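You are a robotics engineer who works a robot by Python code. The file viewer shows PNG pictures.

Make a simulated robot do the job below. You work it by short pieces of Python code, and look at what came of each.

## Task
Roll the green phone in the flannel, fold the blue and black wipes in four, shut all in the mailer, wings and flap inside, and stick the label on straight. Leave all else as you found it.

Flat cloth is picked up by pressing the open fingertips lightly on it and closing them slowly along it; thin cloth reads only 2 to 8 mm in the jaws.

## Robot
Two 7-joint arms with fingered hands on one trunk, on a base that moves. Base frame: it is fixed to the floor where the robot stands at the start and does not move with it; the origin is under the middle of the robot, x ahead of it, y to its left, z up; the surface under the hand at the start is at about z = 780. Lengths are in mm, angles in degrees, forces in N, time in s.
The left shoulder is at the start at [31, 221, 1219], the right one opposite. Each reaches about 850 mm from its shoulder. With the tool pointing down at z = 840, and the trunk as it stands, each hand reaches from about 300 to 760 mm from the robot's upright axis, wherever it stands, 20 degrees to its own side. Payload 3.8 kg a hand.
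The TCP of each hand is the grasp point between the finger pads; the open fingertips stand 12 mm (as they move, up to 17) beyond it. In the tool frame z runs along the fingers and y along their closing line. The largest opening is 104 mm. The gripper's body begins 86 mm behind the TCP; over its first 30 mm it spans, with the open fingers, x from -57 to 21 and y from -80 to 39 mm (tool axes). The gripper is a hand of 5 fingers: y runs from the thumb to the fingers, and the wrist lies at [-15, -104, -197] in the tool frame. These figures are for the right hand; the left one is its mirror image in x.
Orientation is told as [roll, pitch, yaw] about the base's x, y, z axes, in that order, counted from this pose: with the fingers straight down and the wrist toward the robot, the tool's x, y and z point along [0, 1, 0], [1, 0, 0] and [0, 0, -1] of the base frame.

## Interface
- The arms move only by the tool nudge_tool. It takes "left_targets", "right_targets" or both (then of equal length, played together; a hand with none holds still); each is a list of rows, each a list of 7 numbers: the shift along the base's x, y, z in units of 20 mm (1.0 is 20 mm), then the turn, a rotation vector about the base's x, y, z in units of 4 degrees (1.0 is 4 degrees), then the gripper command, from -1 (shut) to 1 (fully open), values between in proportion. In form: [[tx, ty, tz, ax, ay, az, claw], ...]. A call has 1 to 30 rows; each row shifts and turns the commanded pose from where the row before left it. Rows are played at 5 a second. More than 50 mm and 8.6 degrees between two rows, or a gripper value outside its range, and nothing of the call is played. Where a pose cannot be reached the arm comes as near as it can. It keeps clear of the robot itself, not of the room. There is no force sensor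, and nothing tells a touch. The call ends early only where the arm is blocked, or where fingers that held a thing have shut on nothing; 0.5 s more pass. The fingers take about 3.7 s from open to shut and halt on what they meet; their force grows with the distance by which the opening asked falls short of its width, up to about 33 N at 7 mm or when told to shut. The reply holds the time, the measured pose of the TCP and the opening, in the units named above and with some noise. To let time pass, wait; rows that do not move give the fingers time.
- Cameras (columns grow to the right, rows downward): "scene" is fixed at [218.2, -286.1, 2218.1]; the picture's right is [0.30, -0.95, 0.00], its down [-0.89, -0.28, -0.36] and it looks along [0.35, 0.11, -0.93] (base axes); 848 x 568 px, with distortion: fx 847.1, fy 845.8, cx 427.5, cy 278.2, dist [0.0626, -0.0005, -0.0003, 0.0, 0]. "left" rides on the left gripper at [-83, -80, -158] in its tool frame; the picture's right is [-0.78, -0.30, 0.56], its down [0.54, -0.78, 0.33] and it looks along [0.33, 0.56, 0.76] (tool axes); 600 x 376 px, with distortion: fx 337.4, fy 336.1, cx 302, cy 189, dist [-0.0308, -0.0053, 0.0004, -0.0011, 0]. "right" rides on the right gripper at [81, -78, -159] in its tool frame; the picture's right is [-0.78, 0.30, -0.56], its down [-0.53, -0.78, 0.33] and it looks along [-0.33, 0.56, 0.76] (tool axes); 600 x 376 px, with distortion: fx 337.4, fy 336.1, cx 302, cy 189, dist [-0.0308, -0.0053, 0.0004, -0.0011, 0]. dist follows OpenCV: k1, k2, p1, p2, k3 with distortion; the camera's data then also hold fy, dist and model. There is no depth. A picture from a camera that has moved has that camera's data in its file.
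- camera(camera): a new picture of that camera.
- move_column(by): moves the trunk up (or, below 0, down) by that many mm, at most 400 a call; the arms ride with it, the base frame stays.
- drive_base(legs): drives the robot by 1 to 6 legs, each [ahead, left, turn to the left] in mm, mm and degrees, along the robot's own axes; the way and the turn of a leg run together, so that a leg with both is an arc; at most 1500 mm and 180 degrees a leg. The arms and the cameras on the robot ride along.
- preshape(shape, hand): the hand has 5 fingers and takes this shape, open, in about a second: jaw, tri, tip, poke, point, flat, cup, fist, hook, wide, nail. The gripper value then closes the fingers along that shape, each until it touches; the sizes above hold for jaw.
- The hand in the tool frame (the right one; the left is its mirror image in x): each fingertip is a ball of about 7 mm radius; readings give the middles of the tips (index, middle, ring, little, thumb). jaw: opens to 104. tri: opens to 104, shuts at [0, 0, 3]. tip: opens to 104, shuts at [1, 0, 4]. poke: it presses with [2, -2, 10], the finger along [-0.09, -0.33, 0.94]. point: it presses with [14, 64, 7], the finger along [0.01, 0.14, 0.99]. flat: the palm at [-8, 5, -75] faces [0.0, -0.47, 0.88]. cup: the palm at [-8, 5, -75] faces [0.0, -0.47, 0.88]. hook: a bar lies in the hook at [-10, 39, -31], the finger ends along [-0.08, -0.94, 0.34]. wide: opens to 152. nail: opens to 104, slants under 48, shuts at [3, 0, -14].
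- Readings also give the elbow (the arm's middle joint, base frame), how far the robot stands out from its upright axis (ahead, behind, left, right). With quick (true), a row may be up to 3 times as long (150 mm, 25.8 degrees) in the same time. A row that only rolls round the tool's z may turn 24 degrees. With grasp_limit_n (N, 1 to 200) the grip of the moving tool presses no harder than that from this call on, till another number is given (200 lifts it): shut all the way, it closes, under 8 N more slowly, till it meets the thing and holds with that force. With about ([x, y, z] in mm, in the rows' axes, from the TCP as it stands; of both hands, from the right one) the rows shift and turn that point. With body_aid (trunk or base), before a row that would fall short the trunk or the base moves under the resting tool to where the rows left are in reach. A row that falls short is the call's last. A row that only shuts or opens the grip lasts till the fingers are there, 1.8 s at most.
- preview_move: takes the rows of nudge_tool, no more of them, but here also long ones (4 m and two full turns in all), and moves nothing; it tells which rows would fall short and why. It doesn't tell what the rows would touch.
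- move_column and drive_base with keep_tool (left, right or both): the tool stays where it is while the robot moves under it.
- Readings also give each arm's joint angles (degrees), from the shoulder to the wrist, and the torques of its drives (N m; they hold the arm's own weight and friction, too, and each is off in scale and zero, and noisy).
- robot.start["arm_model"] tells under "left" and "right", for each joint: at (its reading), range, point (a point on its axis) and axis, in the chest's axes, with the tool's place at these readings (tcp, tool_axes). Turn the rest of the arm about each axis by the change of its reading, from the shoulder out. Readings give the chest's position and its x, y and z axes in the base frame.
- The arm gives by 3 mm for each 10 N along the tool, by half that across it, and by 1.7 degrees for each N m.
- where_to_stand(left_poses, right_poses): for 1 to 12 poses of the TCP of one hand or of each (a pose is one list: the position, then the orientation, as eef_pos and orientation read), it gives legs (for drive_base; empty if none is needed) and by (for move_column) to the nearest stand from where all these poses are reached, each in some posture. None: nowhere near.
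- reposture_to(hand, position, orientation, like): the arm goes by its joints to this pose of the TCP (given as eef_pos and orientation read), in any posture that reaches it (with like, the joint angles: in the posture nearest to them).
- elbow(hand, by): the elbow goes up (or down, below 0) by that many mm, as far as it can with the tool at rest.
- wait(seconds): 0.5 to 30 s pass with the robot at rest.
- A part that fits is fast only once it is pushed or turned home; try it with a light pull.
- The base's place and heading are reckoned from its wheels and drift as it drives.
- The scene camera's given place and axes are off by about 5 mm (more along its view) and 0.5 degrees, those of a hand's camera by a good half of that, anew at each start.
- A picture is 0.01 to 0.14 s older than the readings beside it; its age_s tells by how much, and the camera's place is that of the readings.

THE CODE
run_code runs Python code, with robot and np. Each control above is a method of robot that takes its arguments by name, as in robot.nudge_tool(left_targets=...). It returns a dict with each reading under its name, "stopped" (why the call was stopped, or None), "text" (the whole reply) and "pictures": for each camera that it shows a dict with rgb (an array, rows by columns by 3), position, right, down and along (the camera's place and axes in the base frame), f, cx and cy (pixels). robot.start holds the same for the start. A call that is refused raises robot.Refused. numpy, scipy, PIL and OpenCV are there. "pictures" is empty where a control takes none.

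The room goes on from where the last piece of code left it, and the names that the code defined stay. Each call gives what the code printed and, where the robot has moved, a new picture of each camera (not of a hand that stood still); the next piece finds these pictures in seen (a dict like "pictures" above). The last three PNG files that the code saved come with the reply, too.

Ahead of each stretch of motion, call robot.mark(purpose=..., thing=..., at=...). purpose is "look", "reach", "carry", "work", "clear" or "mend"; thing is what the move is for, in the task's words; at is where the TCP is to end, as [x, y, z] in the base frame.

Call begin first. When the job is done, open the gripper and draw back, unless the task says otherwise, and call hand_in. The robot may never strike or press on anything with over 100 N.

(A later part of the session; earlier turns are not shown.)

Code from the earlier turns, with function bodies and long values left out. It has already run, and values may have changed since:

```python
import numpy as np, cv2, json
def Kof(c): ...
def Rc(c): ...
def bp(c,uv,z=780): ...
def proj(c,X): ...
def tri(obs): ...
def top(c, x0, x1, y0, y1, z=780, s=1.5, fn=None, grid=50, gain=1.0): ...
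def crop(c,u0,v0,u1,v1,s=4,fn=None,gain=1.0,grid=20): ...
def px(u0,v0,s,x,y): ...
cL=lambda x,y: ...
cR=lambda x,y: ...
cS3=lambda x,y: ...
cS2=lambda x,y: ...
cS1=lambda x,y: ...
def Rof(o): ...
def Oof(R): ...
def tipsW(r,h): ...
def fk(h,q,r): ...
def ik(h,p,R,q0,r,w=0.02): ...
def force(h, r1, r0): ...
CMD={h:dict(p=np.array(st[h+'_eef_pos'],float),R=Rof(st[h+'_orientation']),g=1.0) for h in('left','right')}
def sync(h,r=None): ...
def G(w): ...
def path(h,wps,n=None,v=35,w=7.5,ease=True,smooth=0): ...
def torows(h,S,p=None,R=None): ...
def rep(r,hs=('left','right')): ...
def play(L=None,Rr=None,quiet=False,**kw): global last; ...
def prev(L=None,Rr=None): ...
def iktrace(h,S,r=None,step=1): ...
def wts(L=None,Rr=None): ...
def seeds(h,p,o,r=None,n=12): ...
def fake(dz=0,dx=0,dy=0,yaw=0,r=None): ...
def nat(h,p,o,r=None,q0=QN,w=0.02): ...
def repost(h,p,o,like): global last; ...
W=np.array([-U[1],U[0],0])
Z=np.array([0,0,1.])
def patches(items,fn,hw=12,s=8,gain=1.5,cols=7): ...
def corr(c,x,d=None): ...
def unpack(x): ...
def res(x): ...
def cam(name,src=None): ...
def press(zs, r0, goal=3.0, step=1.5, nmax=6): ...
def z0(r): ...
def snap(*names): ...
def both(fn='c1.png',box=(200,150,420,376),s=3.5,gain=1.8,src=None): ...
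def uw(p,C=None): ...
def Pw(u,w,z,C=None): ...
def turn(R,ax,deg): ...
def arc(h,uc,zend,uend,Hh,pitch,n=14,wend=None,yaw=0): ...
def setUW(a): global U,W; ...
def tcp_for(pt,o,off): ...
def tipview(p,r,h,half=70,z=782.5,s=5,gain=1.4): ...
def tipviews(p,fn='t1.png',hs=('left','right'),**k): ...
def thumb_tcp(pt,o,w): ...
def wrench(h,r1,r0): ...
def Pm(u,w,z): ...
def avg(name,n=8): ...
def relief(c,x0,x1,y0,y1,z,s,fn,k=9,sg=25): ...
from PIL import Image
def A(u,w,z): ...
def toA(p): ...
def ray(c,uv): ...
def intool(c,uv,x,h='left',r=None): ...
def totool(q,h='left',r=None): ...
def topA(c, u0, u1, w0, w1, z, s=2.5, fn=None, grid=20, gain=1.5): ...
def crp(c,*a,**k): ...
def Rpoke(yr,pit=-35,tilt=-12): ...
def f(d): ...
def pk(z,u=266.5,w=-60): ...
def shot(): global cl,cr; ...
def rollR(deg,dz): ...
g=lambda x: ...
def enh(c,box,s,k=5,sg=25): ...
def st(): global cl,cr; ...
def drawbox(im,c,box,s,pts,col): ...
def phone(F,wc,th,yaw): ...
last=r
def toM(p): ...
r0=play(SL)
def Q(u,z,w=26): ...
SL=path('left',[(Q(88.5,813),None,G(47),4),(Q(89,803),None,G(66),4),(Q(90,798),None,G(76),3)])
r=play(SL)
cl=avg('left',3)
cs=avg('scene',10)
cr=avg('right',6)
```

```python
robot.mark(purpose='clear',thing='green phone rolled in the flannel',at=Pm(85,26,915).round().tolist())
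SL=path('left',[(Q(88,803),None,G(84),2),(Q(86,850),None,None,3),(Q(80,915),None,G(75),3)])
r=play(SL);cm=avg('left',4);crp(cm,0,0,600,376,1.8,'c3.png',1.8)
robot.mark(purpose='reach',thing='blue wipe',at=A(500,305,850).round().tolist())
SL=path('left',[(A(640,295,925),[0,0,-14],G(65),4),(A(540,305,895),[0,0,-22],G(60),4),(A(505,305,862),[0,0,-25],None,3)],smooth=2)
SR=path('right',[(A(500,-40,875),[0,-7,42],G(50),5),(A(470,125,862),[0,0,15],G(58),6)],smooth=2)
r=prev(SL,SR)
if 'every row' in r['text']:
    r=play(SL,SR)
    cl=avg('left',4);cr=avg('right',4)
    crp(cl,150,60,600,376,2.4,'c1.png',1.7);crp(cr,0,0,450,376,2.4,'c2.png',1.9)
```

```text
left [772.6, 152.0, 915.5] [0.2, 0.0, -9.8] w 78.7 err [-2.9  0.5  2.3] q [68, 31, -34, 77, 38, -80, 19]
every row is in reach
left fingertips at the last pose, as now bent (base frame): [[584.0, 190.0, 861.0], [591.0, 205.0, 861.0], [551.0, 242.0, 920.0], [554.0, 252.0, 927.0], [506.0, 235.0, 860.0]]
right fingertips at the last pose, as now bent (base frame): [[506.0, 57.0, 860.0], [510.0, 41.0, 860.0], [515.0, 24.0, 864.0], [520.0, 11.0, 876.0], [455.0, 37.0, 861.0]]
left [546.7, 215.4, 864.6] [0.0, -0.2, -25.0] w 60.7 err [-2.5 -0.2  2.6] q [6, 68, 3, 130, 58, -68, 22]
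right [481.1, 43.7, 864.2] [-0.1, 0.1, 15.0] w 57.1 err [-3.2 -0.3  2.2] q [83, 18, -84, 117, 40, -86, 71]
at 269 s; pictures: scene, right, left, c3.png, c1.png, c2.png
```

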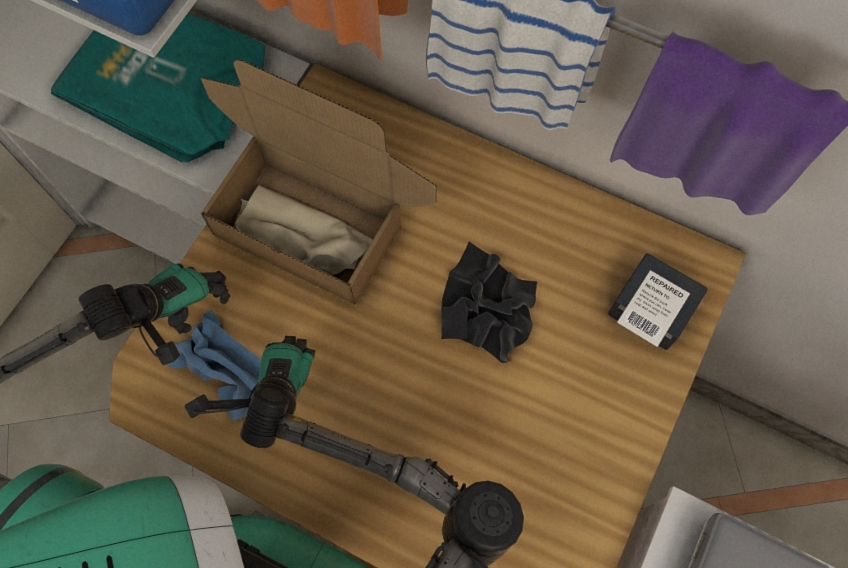

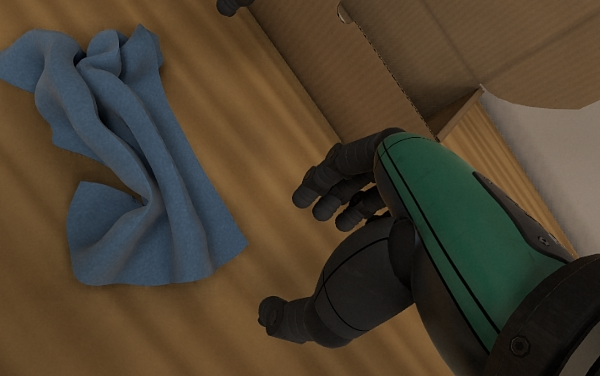

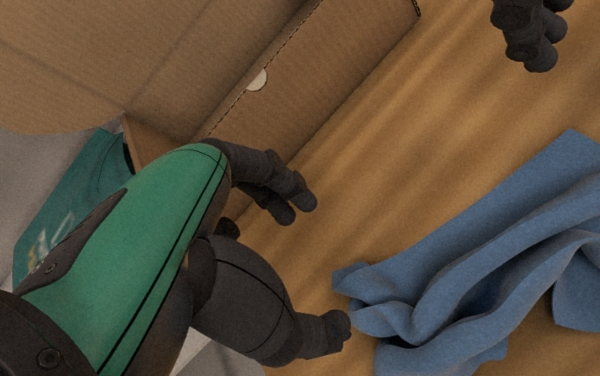

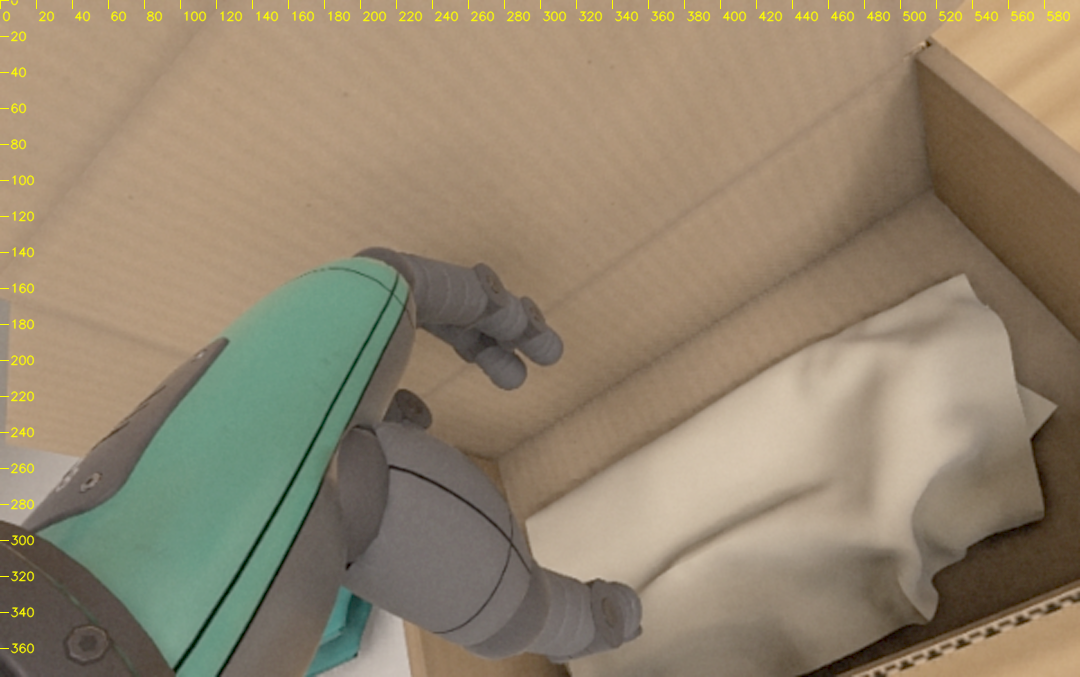

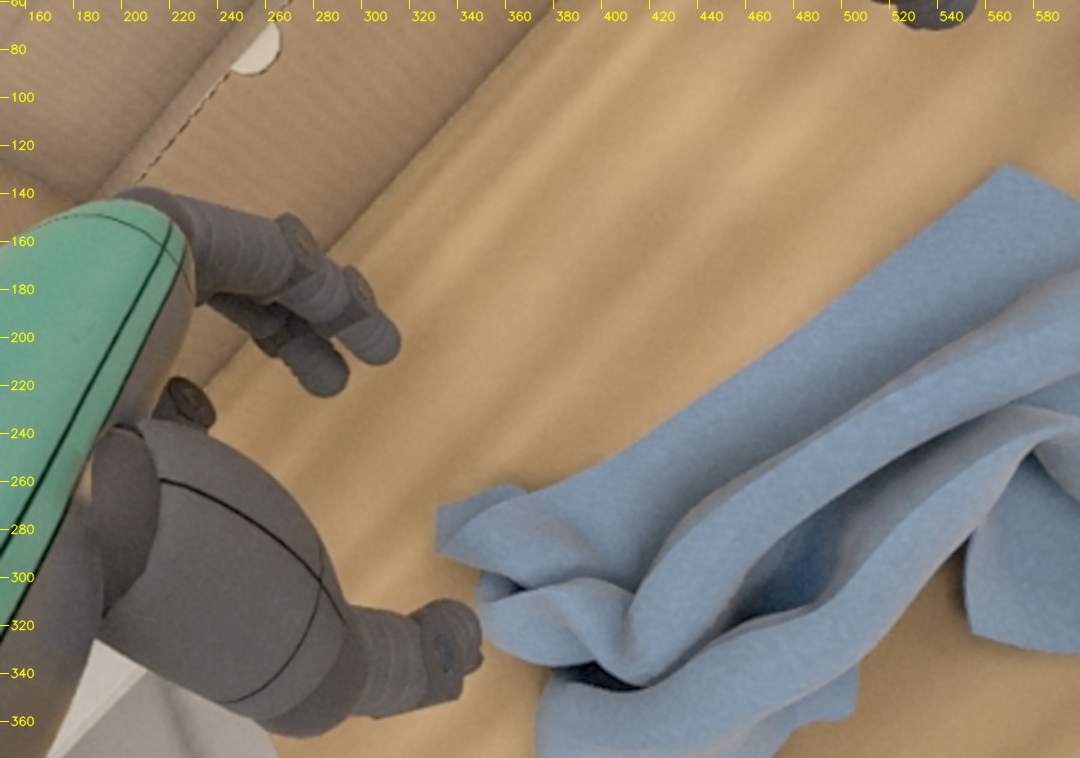

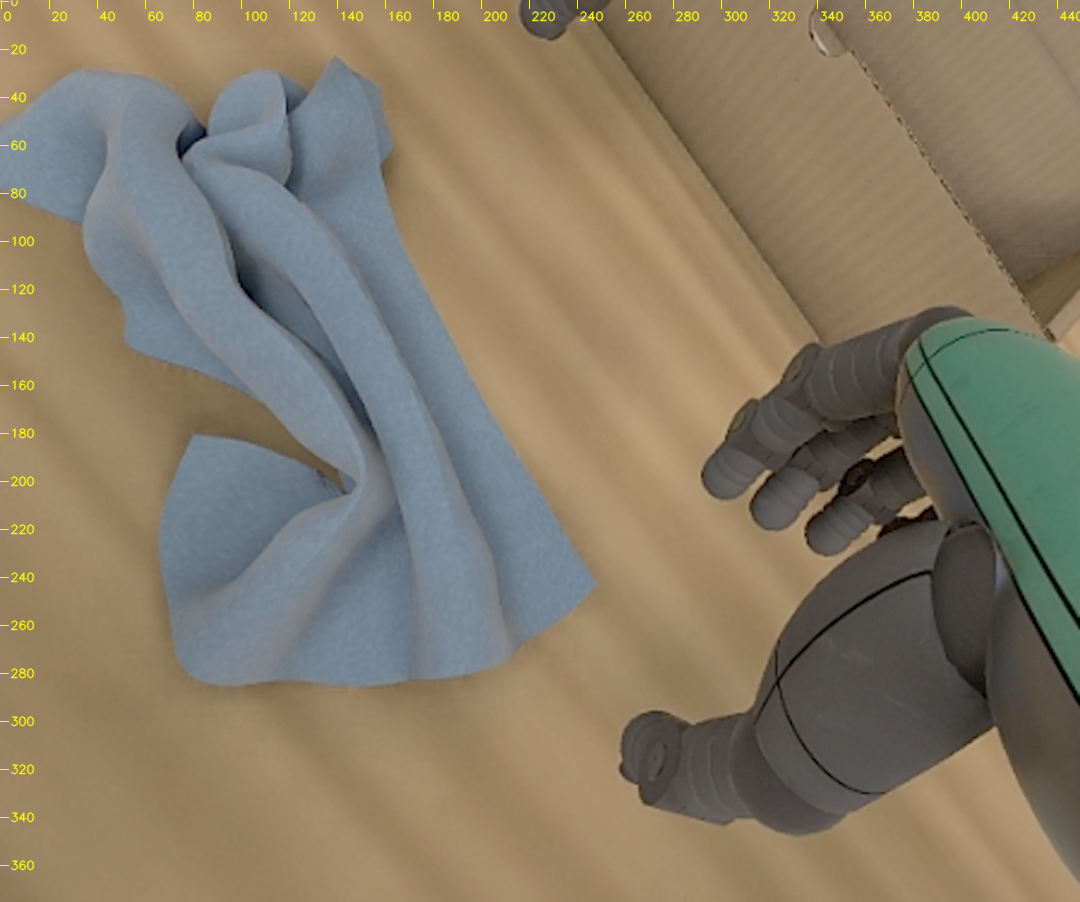

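```python
def resync(h):
    g=CMD[h]['g'];R=CMD[h]['R'];CMD[h]['p']=np.array(last[h+'_eef_pos'],float)
for h in('left','right'): resync(h)
cl=avg('left',8);cr=avg('right',8)
a=topA(cl,400,560,110,360,783,3.6,None,20,1.8);b=topA(cr,400,560,110,360,783,3.6,None,20,2)
Image.fromarray(np.vstack([a,b])).save('t1.png')
Image.fromarray(np.hstack([crp(cl,320,240,440,350,5,None,1.9)[:550],crp(cr,70,10,190,120,5,None,2.1)[:550]])).save('c1.png')
for nm,p,q in [('FR corner',(568,128),(248,242)),('peak',(332,289),(139,24)),('notch',(368,264),(159,67))]:
    t=tri([(cl,p),(cr,q)]);print(nm,toA(t[0]),t[1])
print(toA(bp(cl,(568,128),782)),toA(bp(cr,(248,242),782)))
```

```text
FR corner [485.1 137.7 783.4] [2.1, 2.1]
peak [509.1 324.  805.5] [2.2, 2.2]
notch [511.5 295.3 788.5] [2.4, 2.4]
[483.7 138.6 782. ] [487.9 136.3 782. ]
at 269 s; pictures: t1.png, c1.png
```

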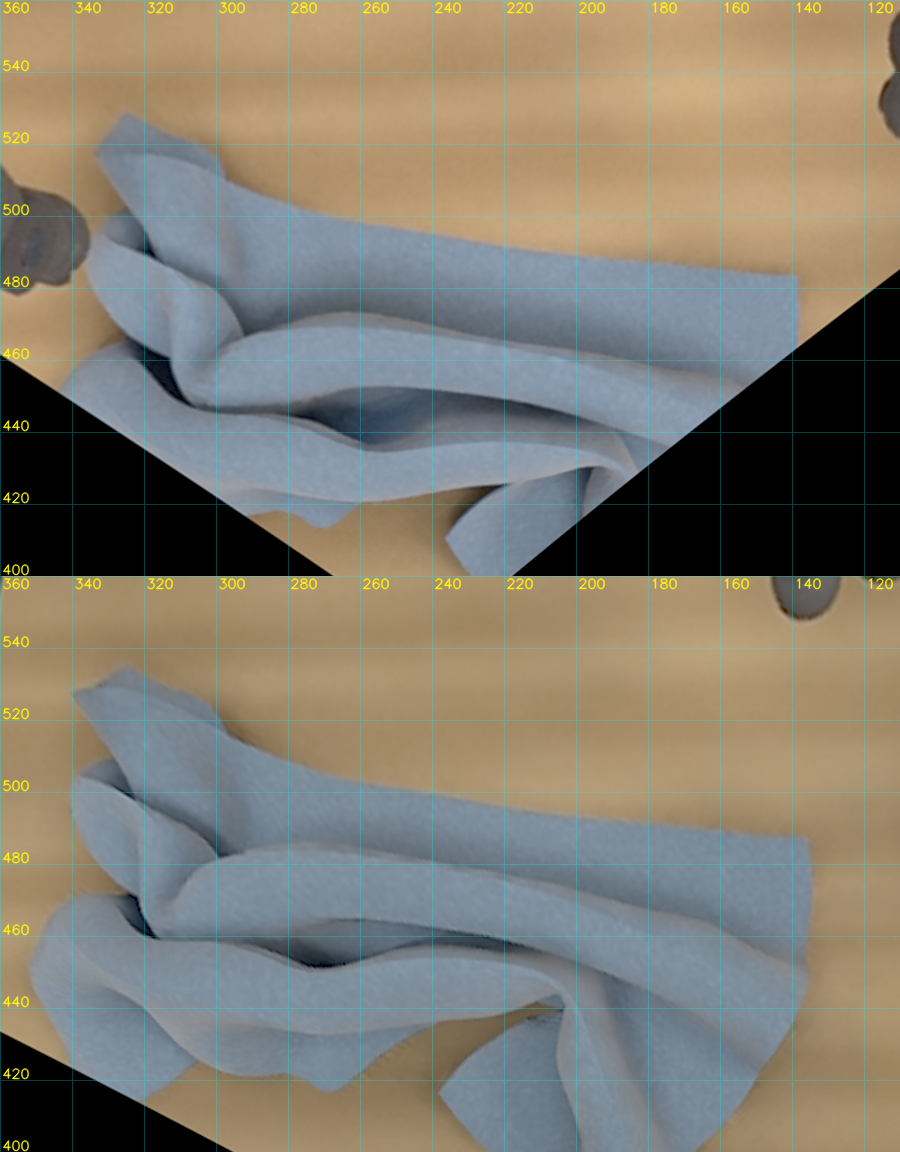

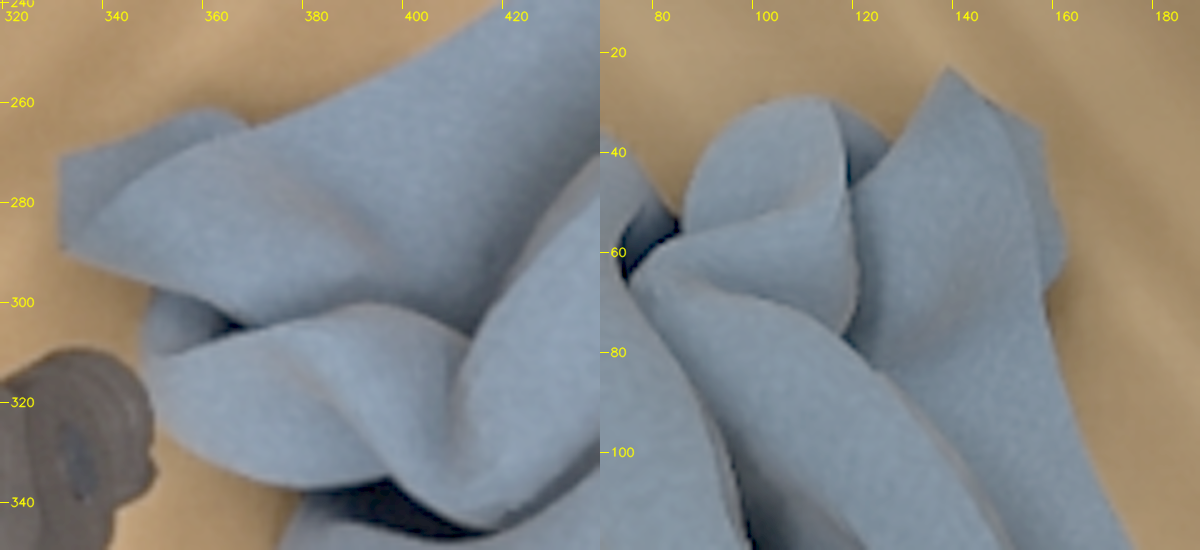

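```python
oR=[0,-2,83]
pR=A(476.5,166.5,0)
robot.mark(purpose='reach',thing='blue wipe',at=(pR+Z*792).round().tolist())
SR=path('right',[(pR+Z*835-5*W,[0,-2,65],G(36),7),(pR+Z*806,oR,G(31),3),(pR+Z*799,None,None,2)],smooth=1)
r=prev(None,SR)
r0=play(None,SR);r0['right_z0']=799
print([toA(q) for q in tipsW(last,'right')],last['right_gripper_width'])
cr=avg('right',4);cl=avg('left',4)
crp(cr,170,140,400,376,4,'c1.png',2);topA(cr,420,520,110,240,782,6,'t1.png',10,2);crp(cl,420,60,600,260,4,'c2.png',1.8)
```

```text
every row is in reach
right fingertips at the last pose, as now bent (base frame): [[497.0, 121.0, 796.0], [514.0, 119.0, 796.0], [531.0, 117.0, 800.0], [546.0, 117.0, 812.0], [494.0, 48.0, 794.0]]
right [498.2, 84.8, 798.1] [-0.1, -2.0, 83.1] w 31.7 err [ 0.5  1.  -0.9] q [81, 17, -87, 92, 85, -51, -22]
[array([470.4, 189.6, 795.1]), array([486.7, 190.7, 795.1]), array([503.9, 191.3, 798.9]), array([517.4, 194.1, 810.4]), array([477.2, 144.2, 794.5])] 31.7
at 272 s; pictures: scene, right, c1.png, t1.png, c2.png
```

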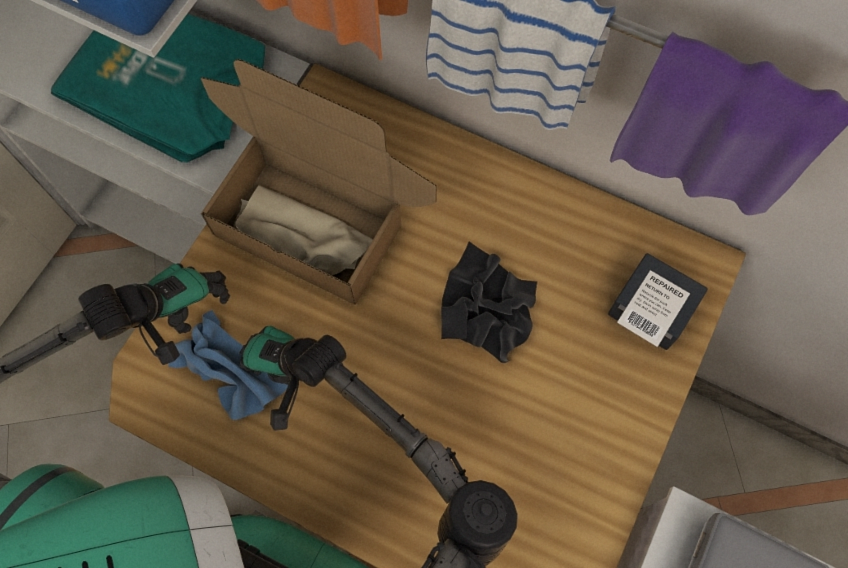

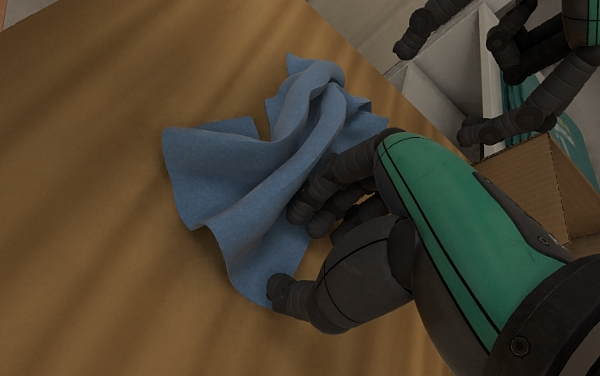

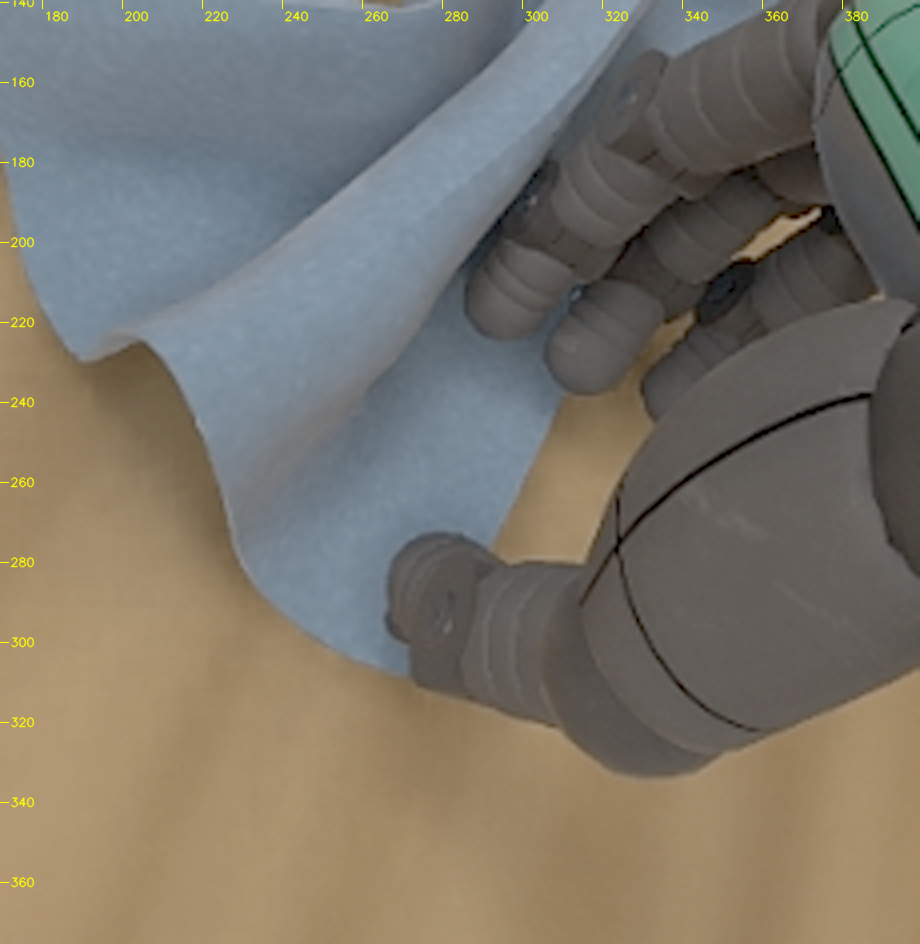

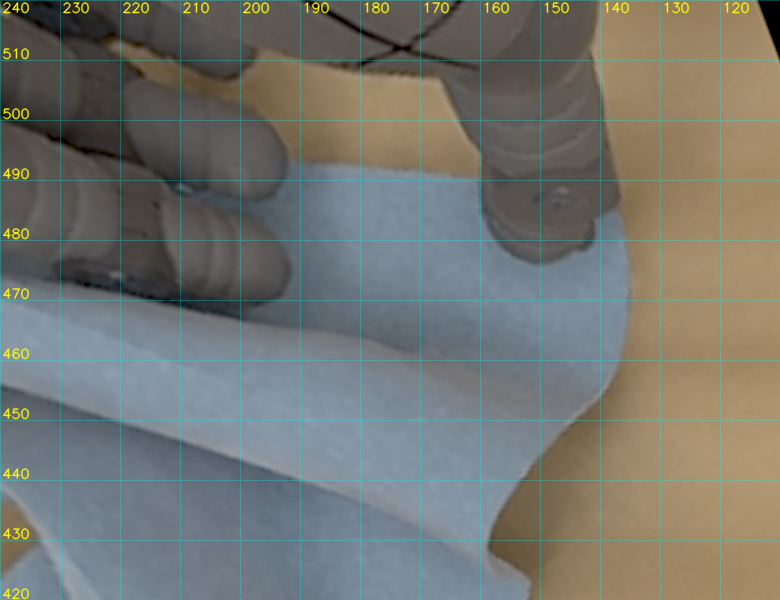

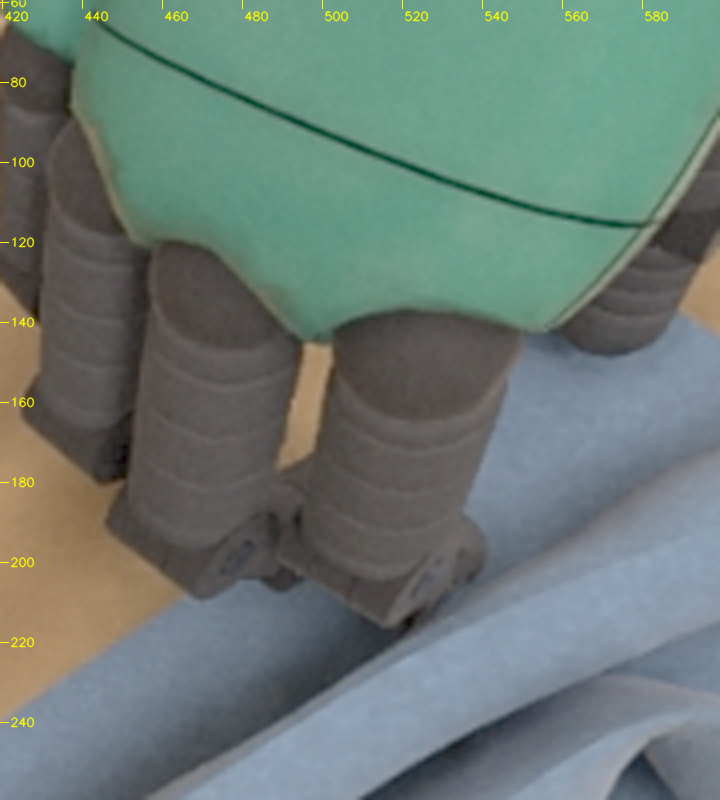

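```python
r=press({'right':792},r0,goal=4,step=1.3,nmax=4)
zc=CMD['right']['p'][2];print([toA(q) for q in tipsW(last,'right')])
r=play(None,path('right',[(None,None,G(8),7),(None,None,-1,2)]),grasp_limit_n=20)
print(last['right_fingertips'],force('right',r,r0))
cr=avg('right',4);crp(cr,170,140,400,376,4,'c1.png',2)
```

```text
right 792 e 1.0 F [0.4 0.6 1.3]
right 790.7 e 2.1 F [1.1 0.7 2.4]
[array([470.4, 189.5, 788.8]), array([486.6, 190.5, 788.9]), array([503.8, 191.1, 792.7]), array([517.4, 194. , 804.2]), array([477.1, 144.1, 788.3])]
right [498.4, 85.0, 790.5] [-0.2, -2.0, 83.0] w 6.8 err [ 0.7  1.2 -0.2] q [80, 17, -87, 92, 84, -50, -23]
[[7.1, 10.3, 3.9], [-11.7, 8.5, 2.9], [-27.8, 7.0, 0.4], [-41.6, 8.7, -12.3], [-0.6, 0.6, -2.2]] [ 2.04357648  3.00515141 -1.04501549]
at 276 s; pictures: scene, right, c1.png
```

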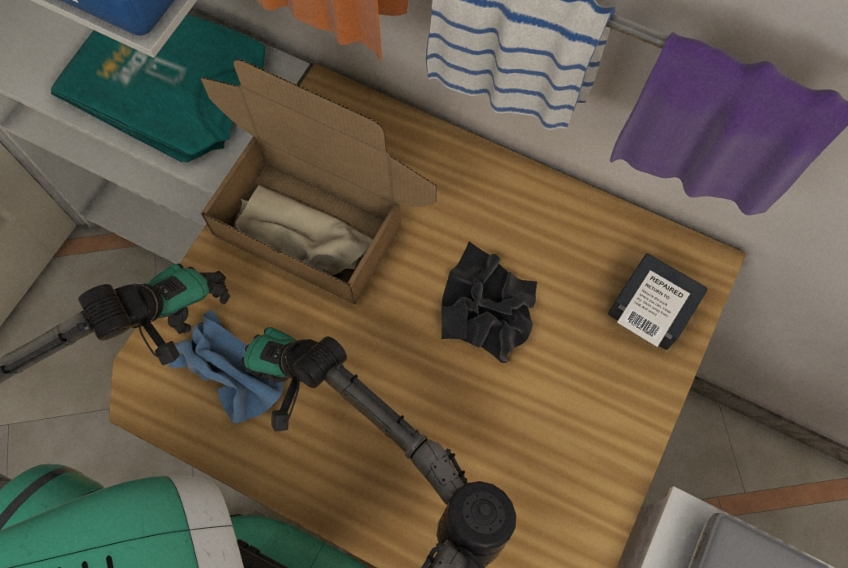

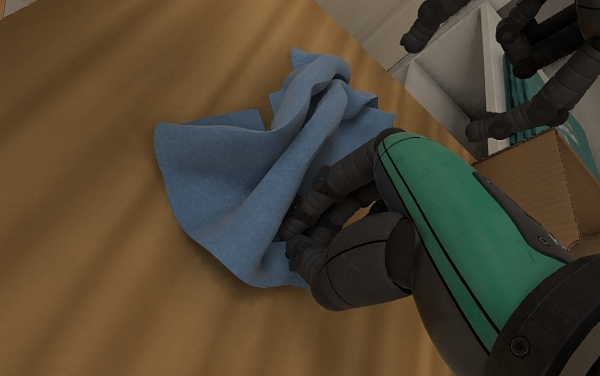

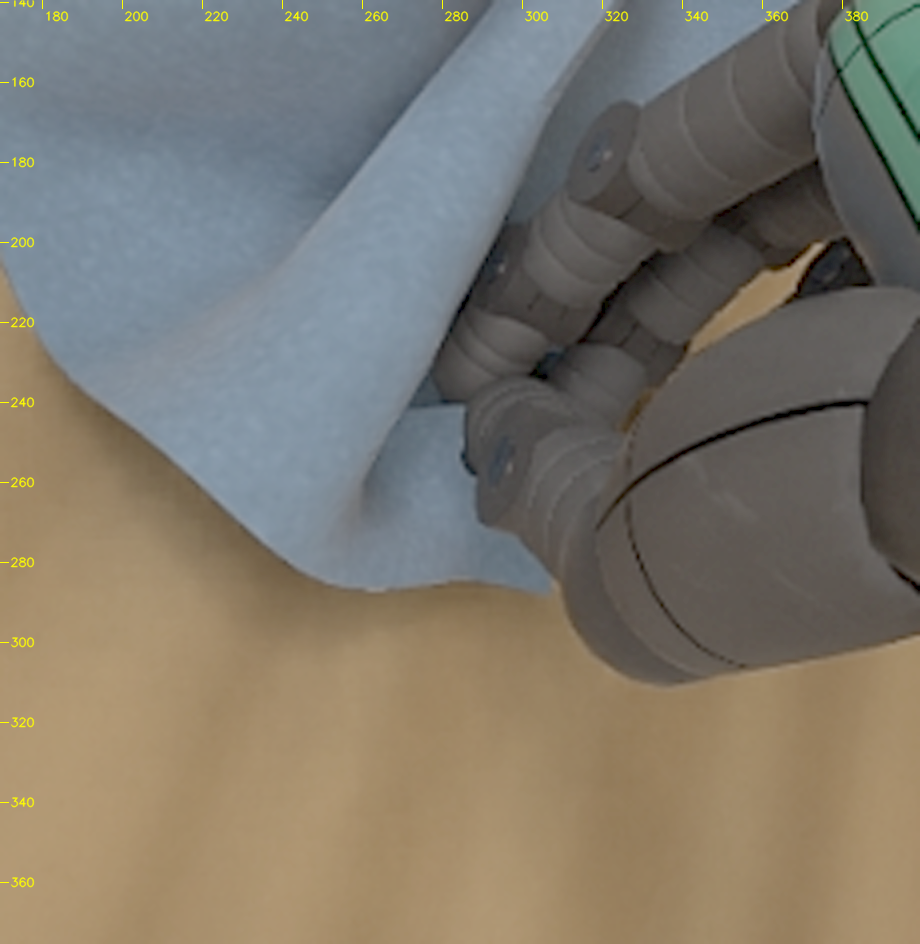

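```python
robot.mark(purpose='work',thing='blue wipe',at=A(480,90,812).round().tolist())
r=play(None,path('right',[(A(476.5,164,802),None,None,2),(A(477,145,812),None,None,2)]))
print(last['right_fingertips'])
cr=avg('right',4);crp(cr,130,100,400,376,3.5,'c1.png',2)
```

```text
right [494.9, 62.9, 811.5] [-0.1, -2.0, 83.0] w 0.0 err [ 0.3  0.3 -0.5] q [81, 22, -85, 96, 86, -52, -22]
STOPPED stopped in row 4 (right hand): the held thing left the tool; the commanded pose is now the measured one
t: 277.3
left_eef_pos: [546.6, 216.1, 864.5]
left_orientation: [0.0, -0.2, -25.0]
left_gripper_width: 60.7
left_shape: tri
left_fingertips: [[-9.4, 37.3, 3.8], [9.4, 36.9, 4.2], [25.3, -6.8, -54.7], [36.5, -7.9, -62.9], [-0.3, -37.8, 2.9]]
left_joint angles: [6.2, 67.8, 2.6, 130.5, 58.0, -68.0, 22.2]
left_joint torques: [9.6, 8.47, 9.1, 2.64, -0.36, 0.96, -0.07]
left_elbow: [212.9, 486.1, 999.1]
right_eef_pos: [494.9, 62.9, 811.5]
right_orientation: [-0.1, -2.0, 83.0]
right_gripper_width: 0.0
right_shape: jaw
right_fingertips: [[7.2, 6.1, 5.3], [-11.1, 4.8, 3.2], [-27.5, 1.7, -0.1], [-42.7, 3.
[[7.2, 6.1, 5.3], [-11.1, 4.8, 3.2], [-27.5, 1.7, -0.1], [-42.7, 3.8, -12.1], [-1.0, 0.9, 0.7]]
at 277 s; pictures: scene, right, c1.png
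```

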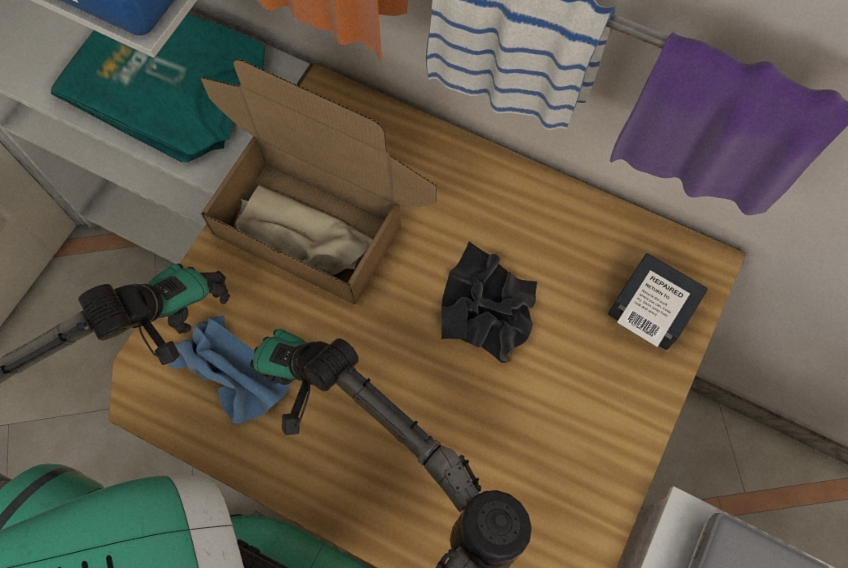

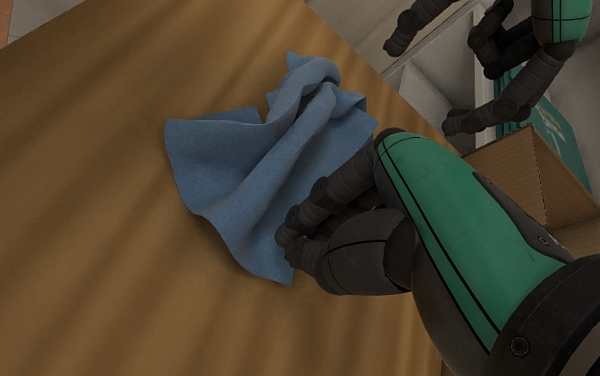

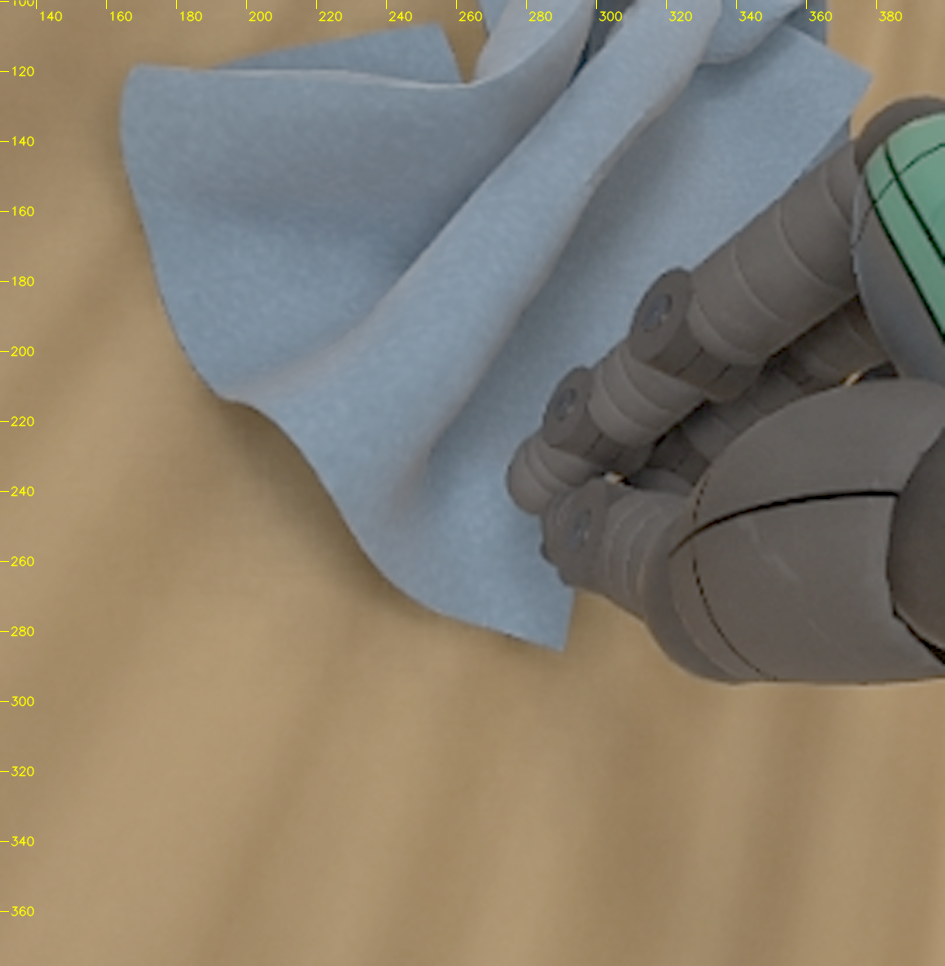

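```python
cl=avg('left',8);cr=avg('right',8);cs=avg('scene',6)
a=topA(cl,400,560,100,360,783,3.4,None,20,1.8);b=topA(cr,400,560,100,360,783,3.4,None,20,2)
Image.fromarray(np.vstack([a,b])).save('t1.png')
crp(cl,300,100,600,376,3.4,'c1.png',1.9);crp(cr,250,30,410,170,6,'c2.png',2.1)
```

```text
at 277 s; pictures: t1.png, c1.png, c2.png
```

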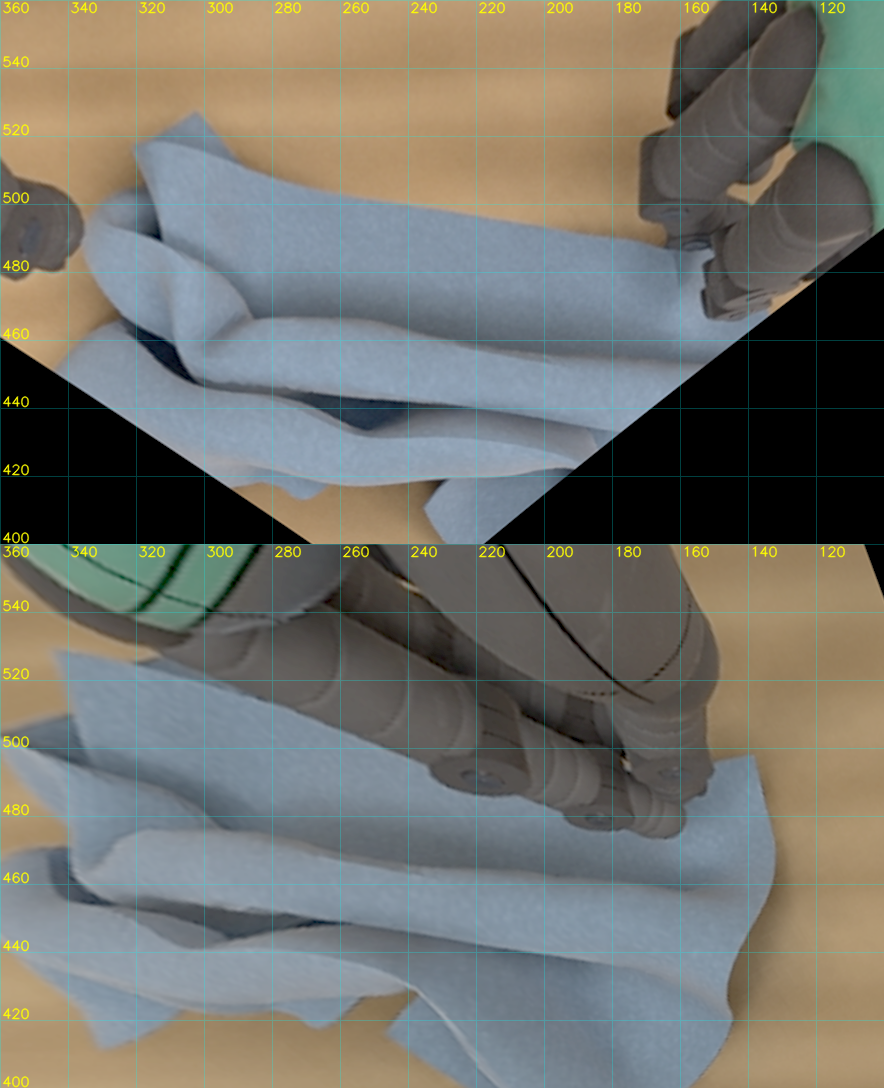

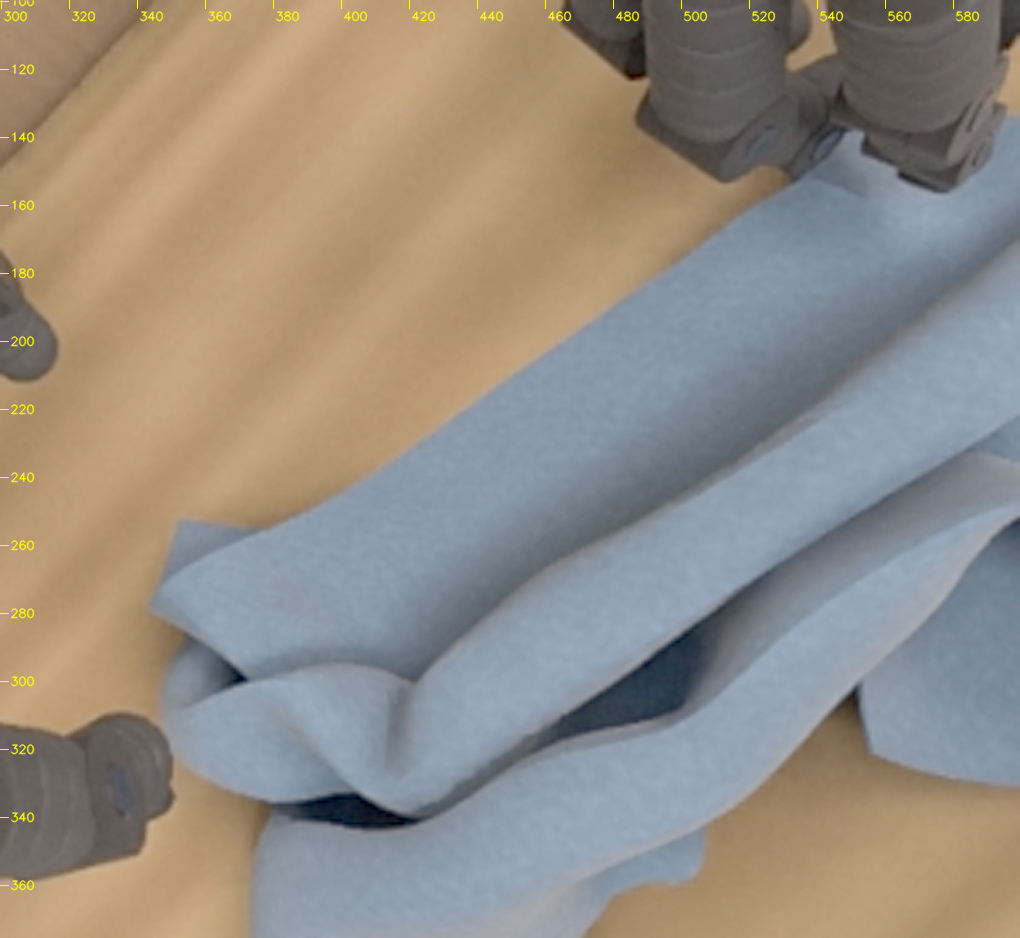

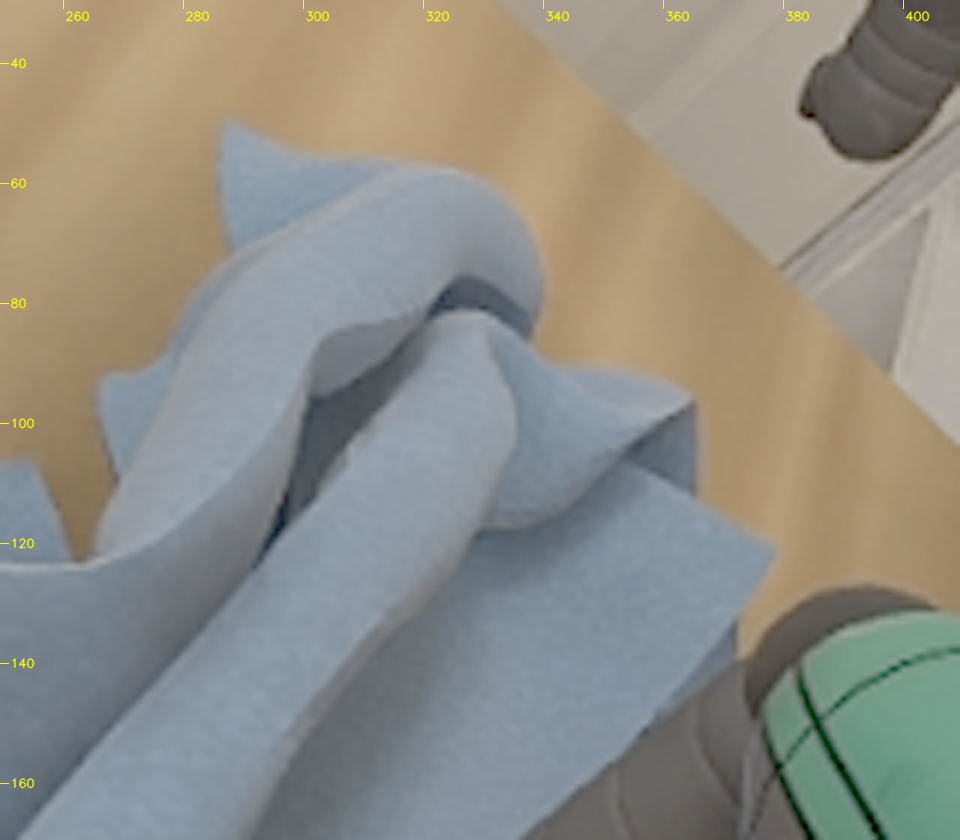

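```python
cl=avg('left',10)
crp(cl,480,90,600,210,8,'c1.png',2.0)
im=np.ascontiguousarray(crp(cr,220,180,360,310,7,None,2.2));Image.fromarray(im).save('c2.png')
for q in tipsW(last,'right'): print(toA(q),proj(cl,q).round(),proj(cr,q).round())
for z in (782,790,800): print(z,toA(bp(cr,(290,286),z)))
```

```text
[469.7 151.3 806.4] [576. 135.] [282. 237.]
[488.1 150.8 808.5] [547. 117.] [307. 253.]
[504.6 148.4 811.7] [526.  99.] [330. 269.]
[519.7 150.8 823.8] [500.  81.] [362. 274.]
[478.2 146.4 810.8] [569. 118.] [294. 250.]
782 [498.4 138.4 782. ]
790 [494.3 134.9 790. ]
800 [489.2 130.6 800. ]
at 277 s; pictures: c1.png, c2.png
```

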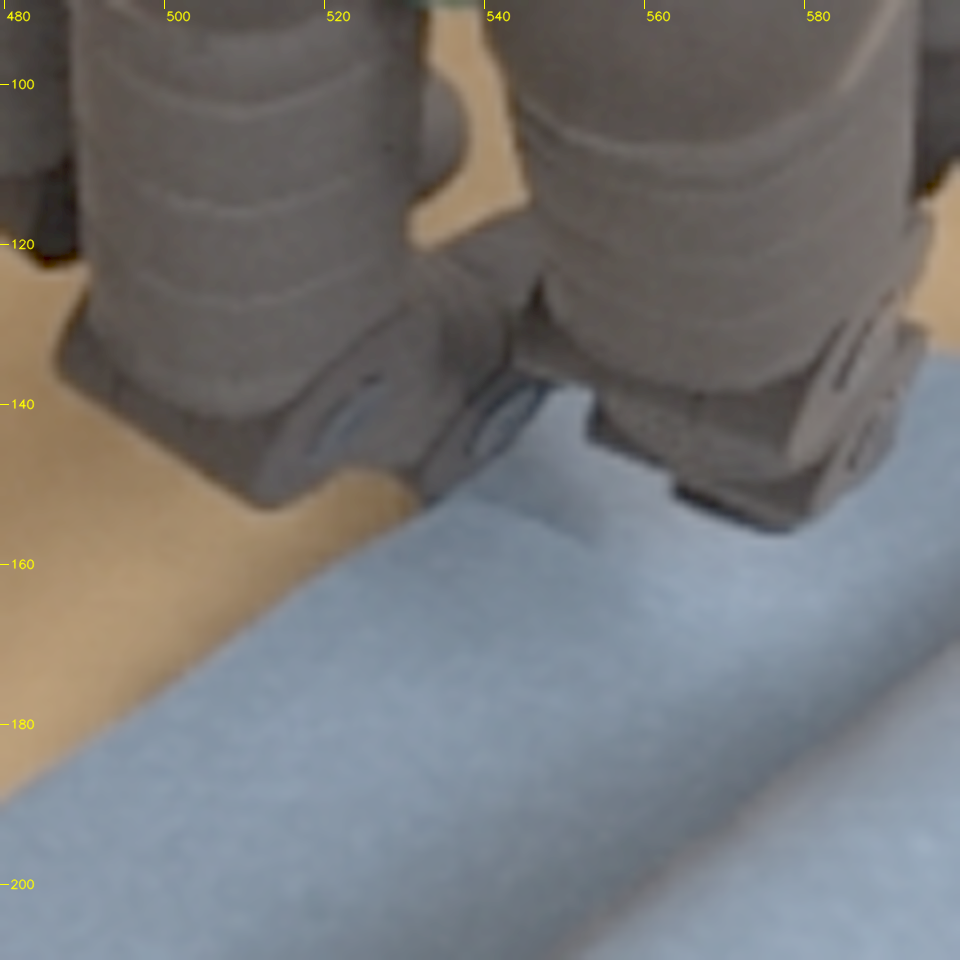

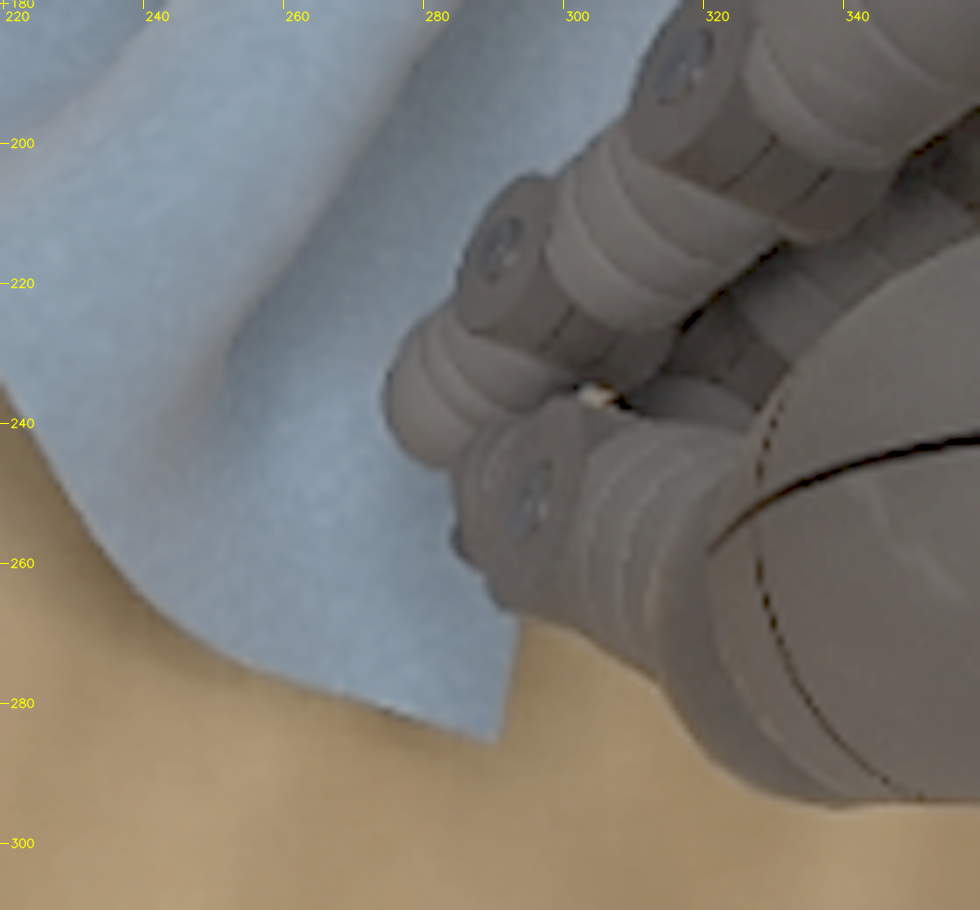

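```python
CMD['right']['g']=-1
r=play(None,path('right',[(A(480,80,815),None,None,5)]))
print(last['right_fingertips'])
cl=avg('left',5);cr=avg('right',5)
crp(cr,130,30,420,330,3.2,'c1.png',2);crp(cl,300,100,600,376,3.4,'c2.png',1.9)
```

```text
right [485.7, -2.2, 815.3] [-0.1, -2.1, 83.0] w 0.0 err [-0.9 -0.2  0.3] q [79, 33, -83, 104, 89, -54, -28]
[[8.1, 5.4, 4.8], [-11.9, 4.6, 3.9], [-28.2, 4.1, 0.2], [-42.6, 5.8, -12.4], [-2.4, -1.8, 0.3]]
at 279 s; pictures: scene, right, c1.png, c2.png
```

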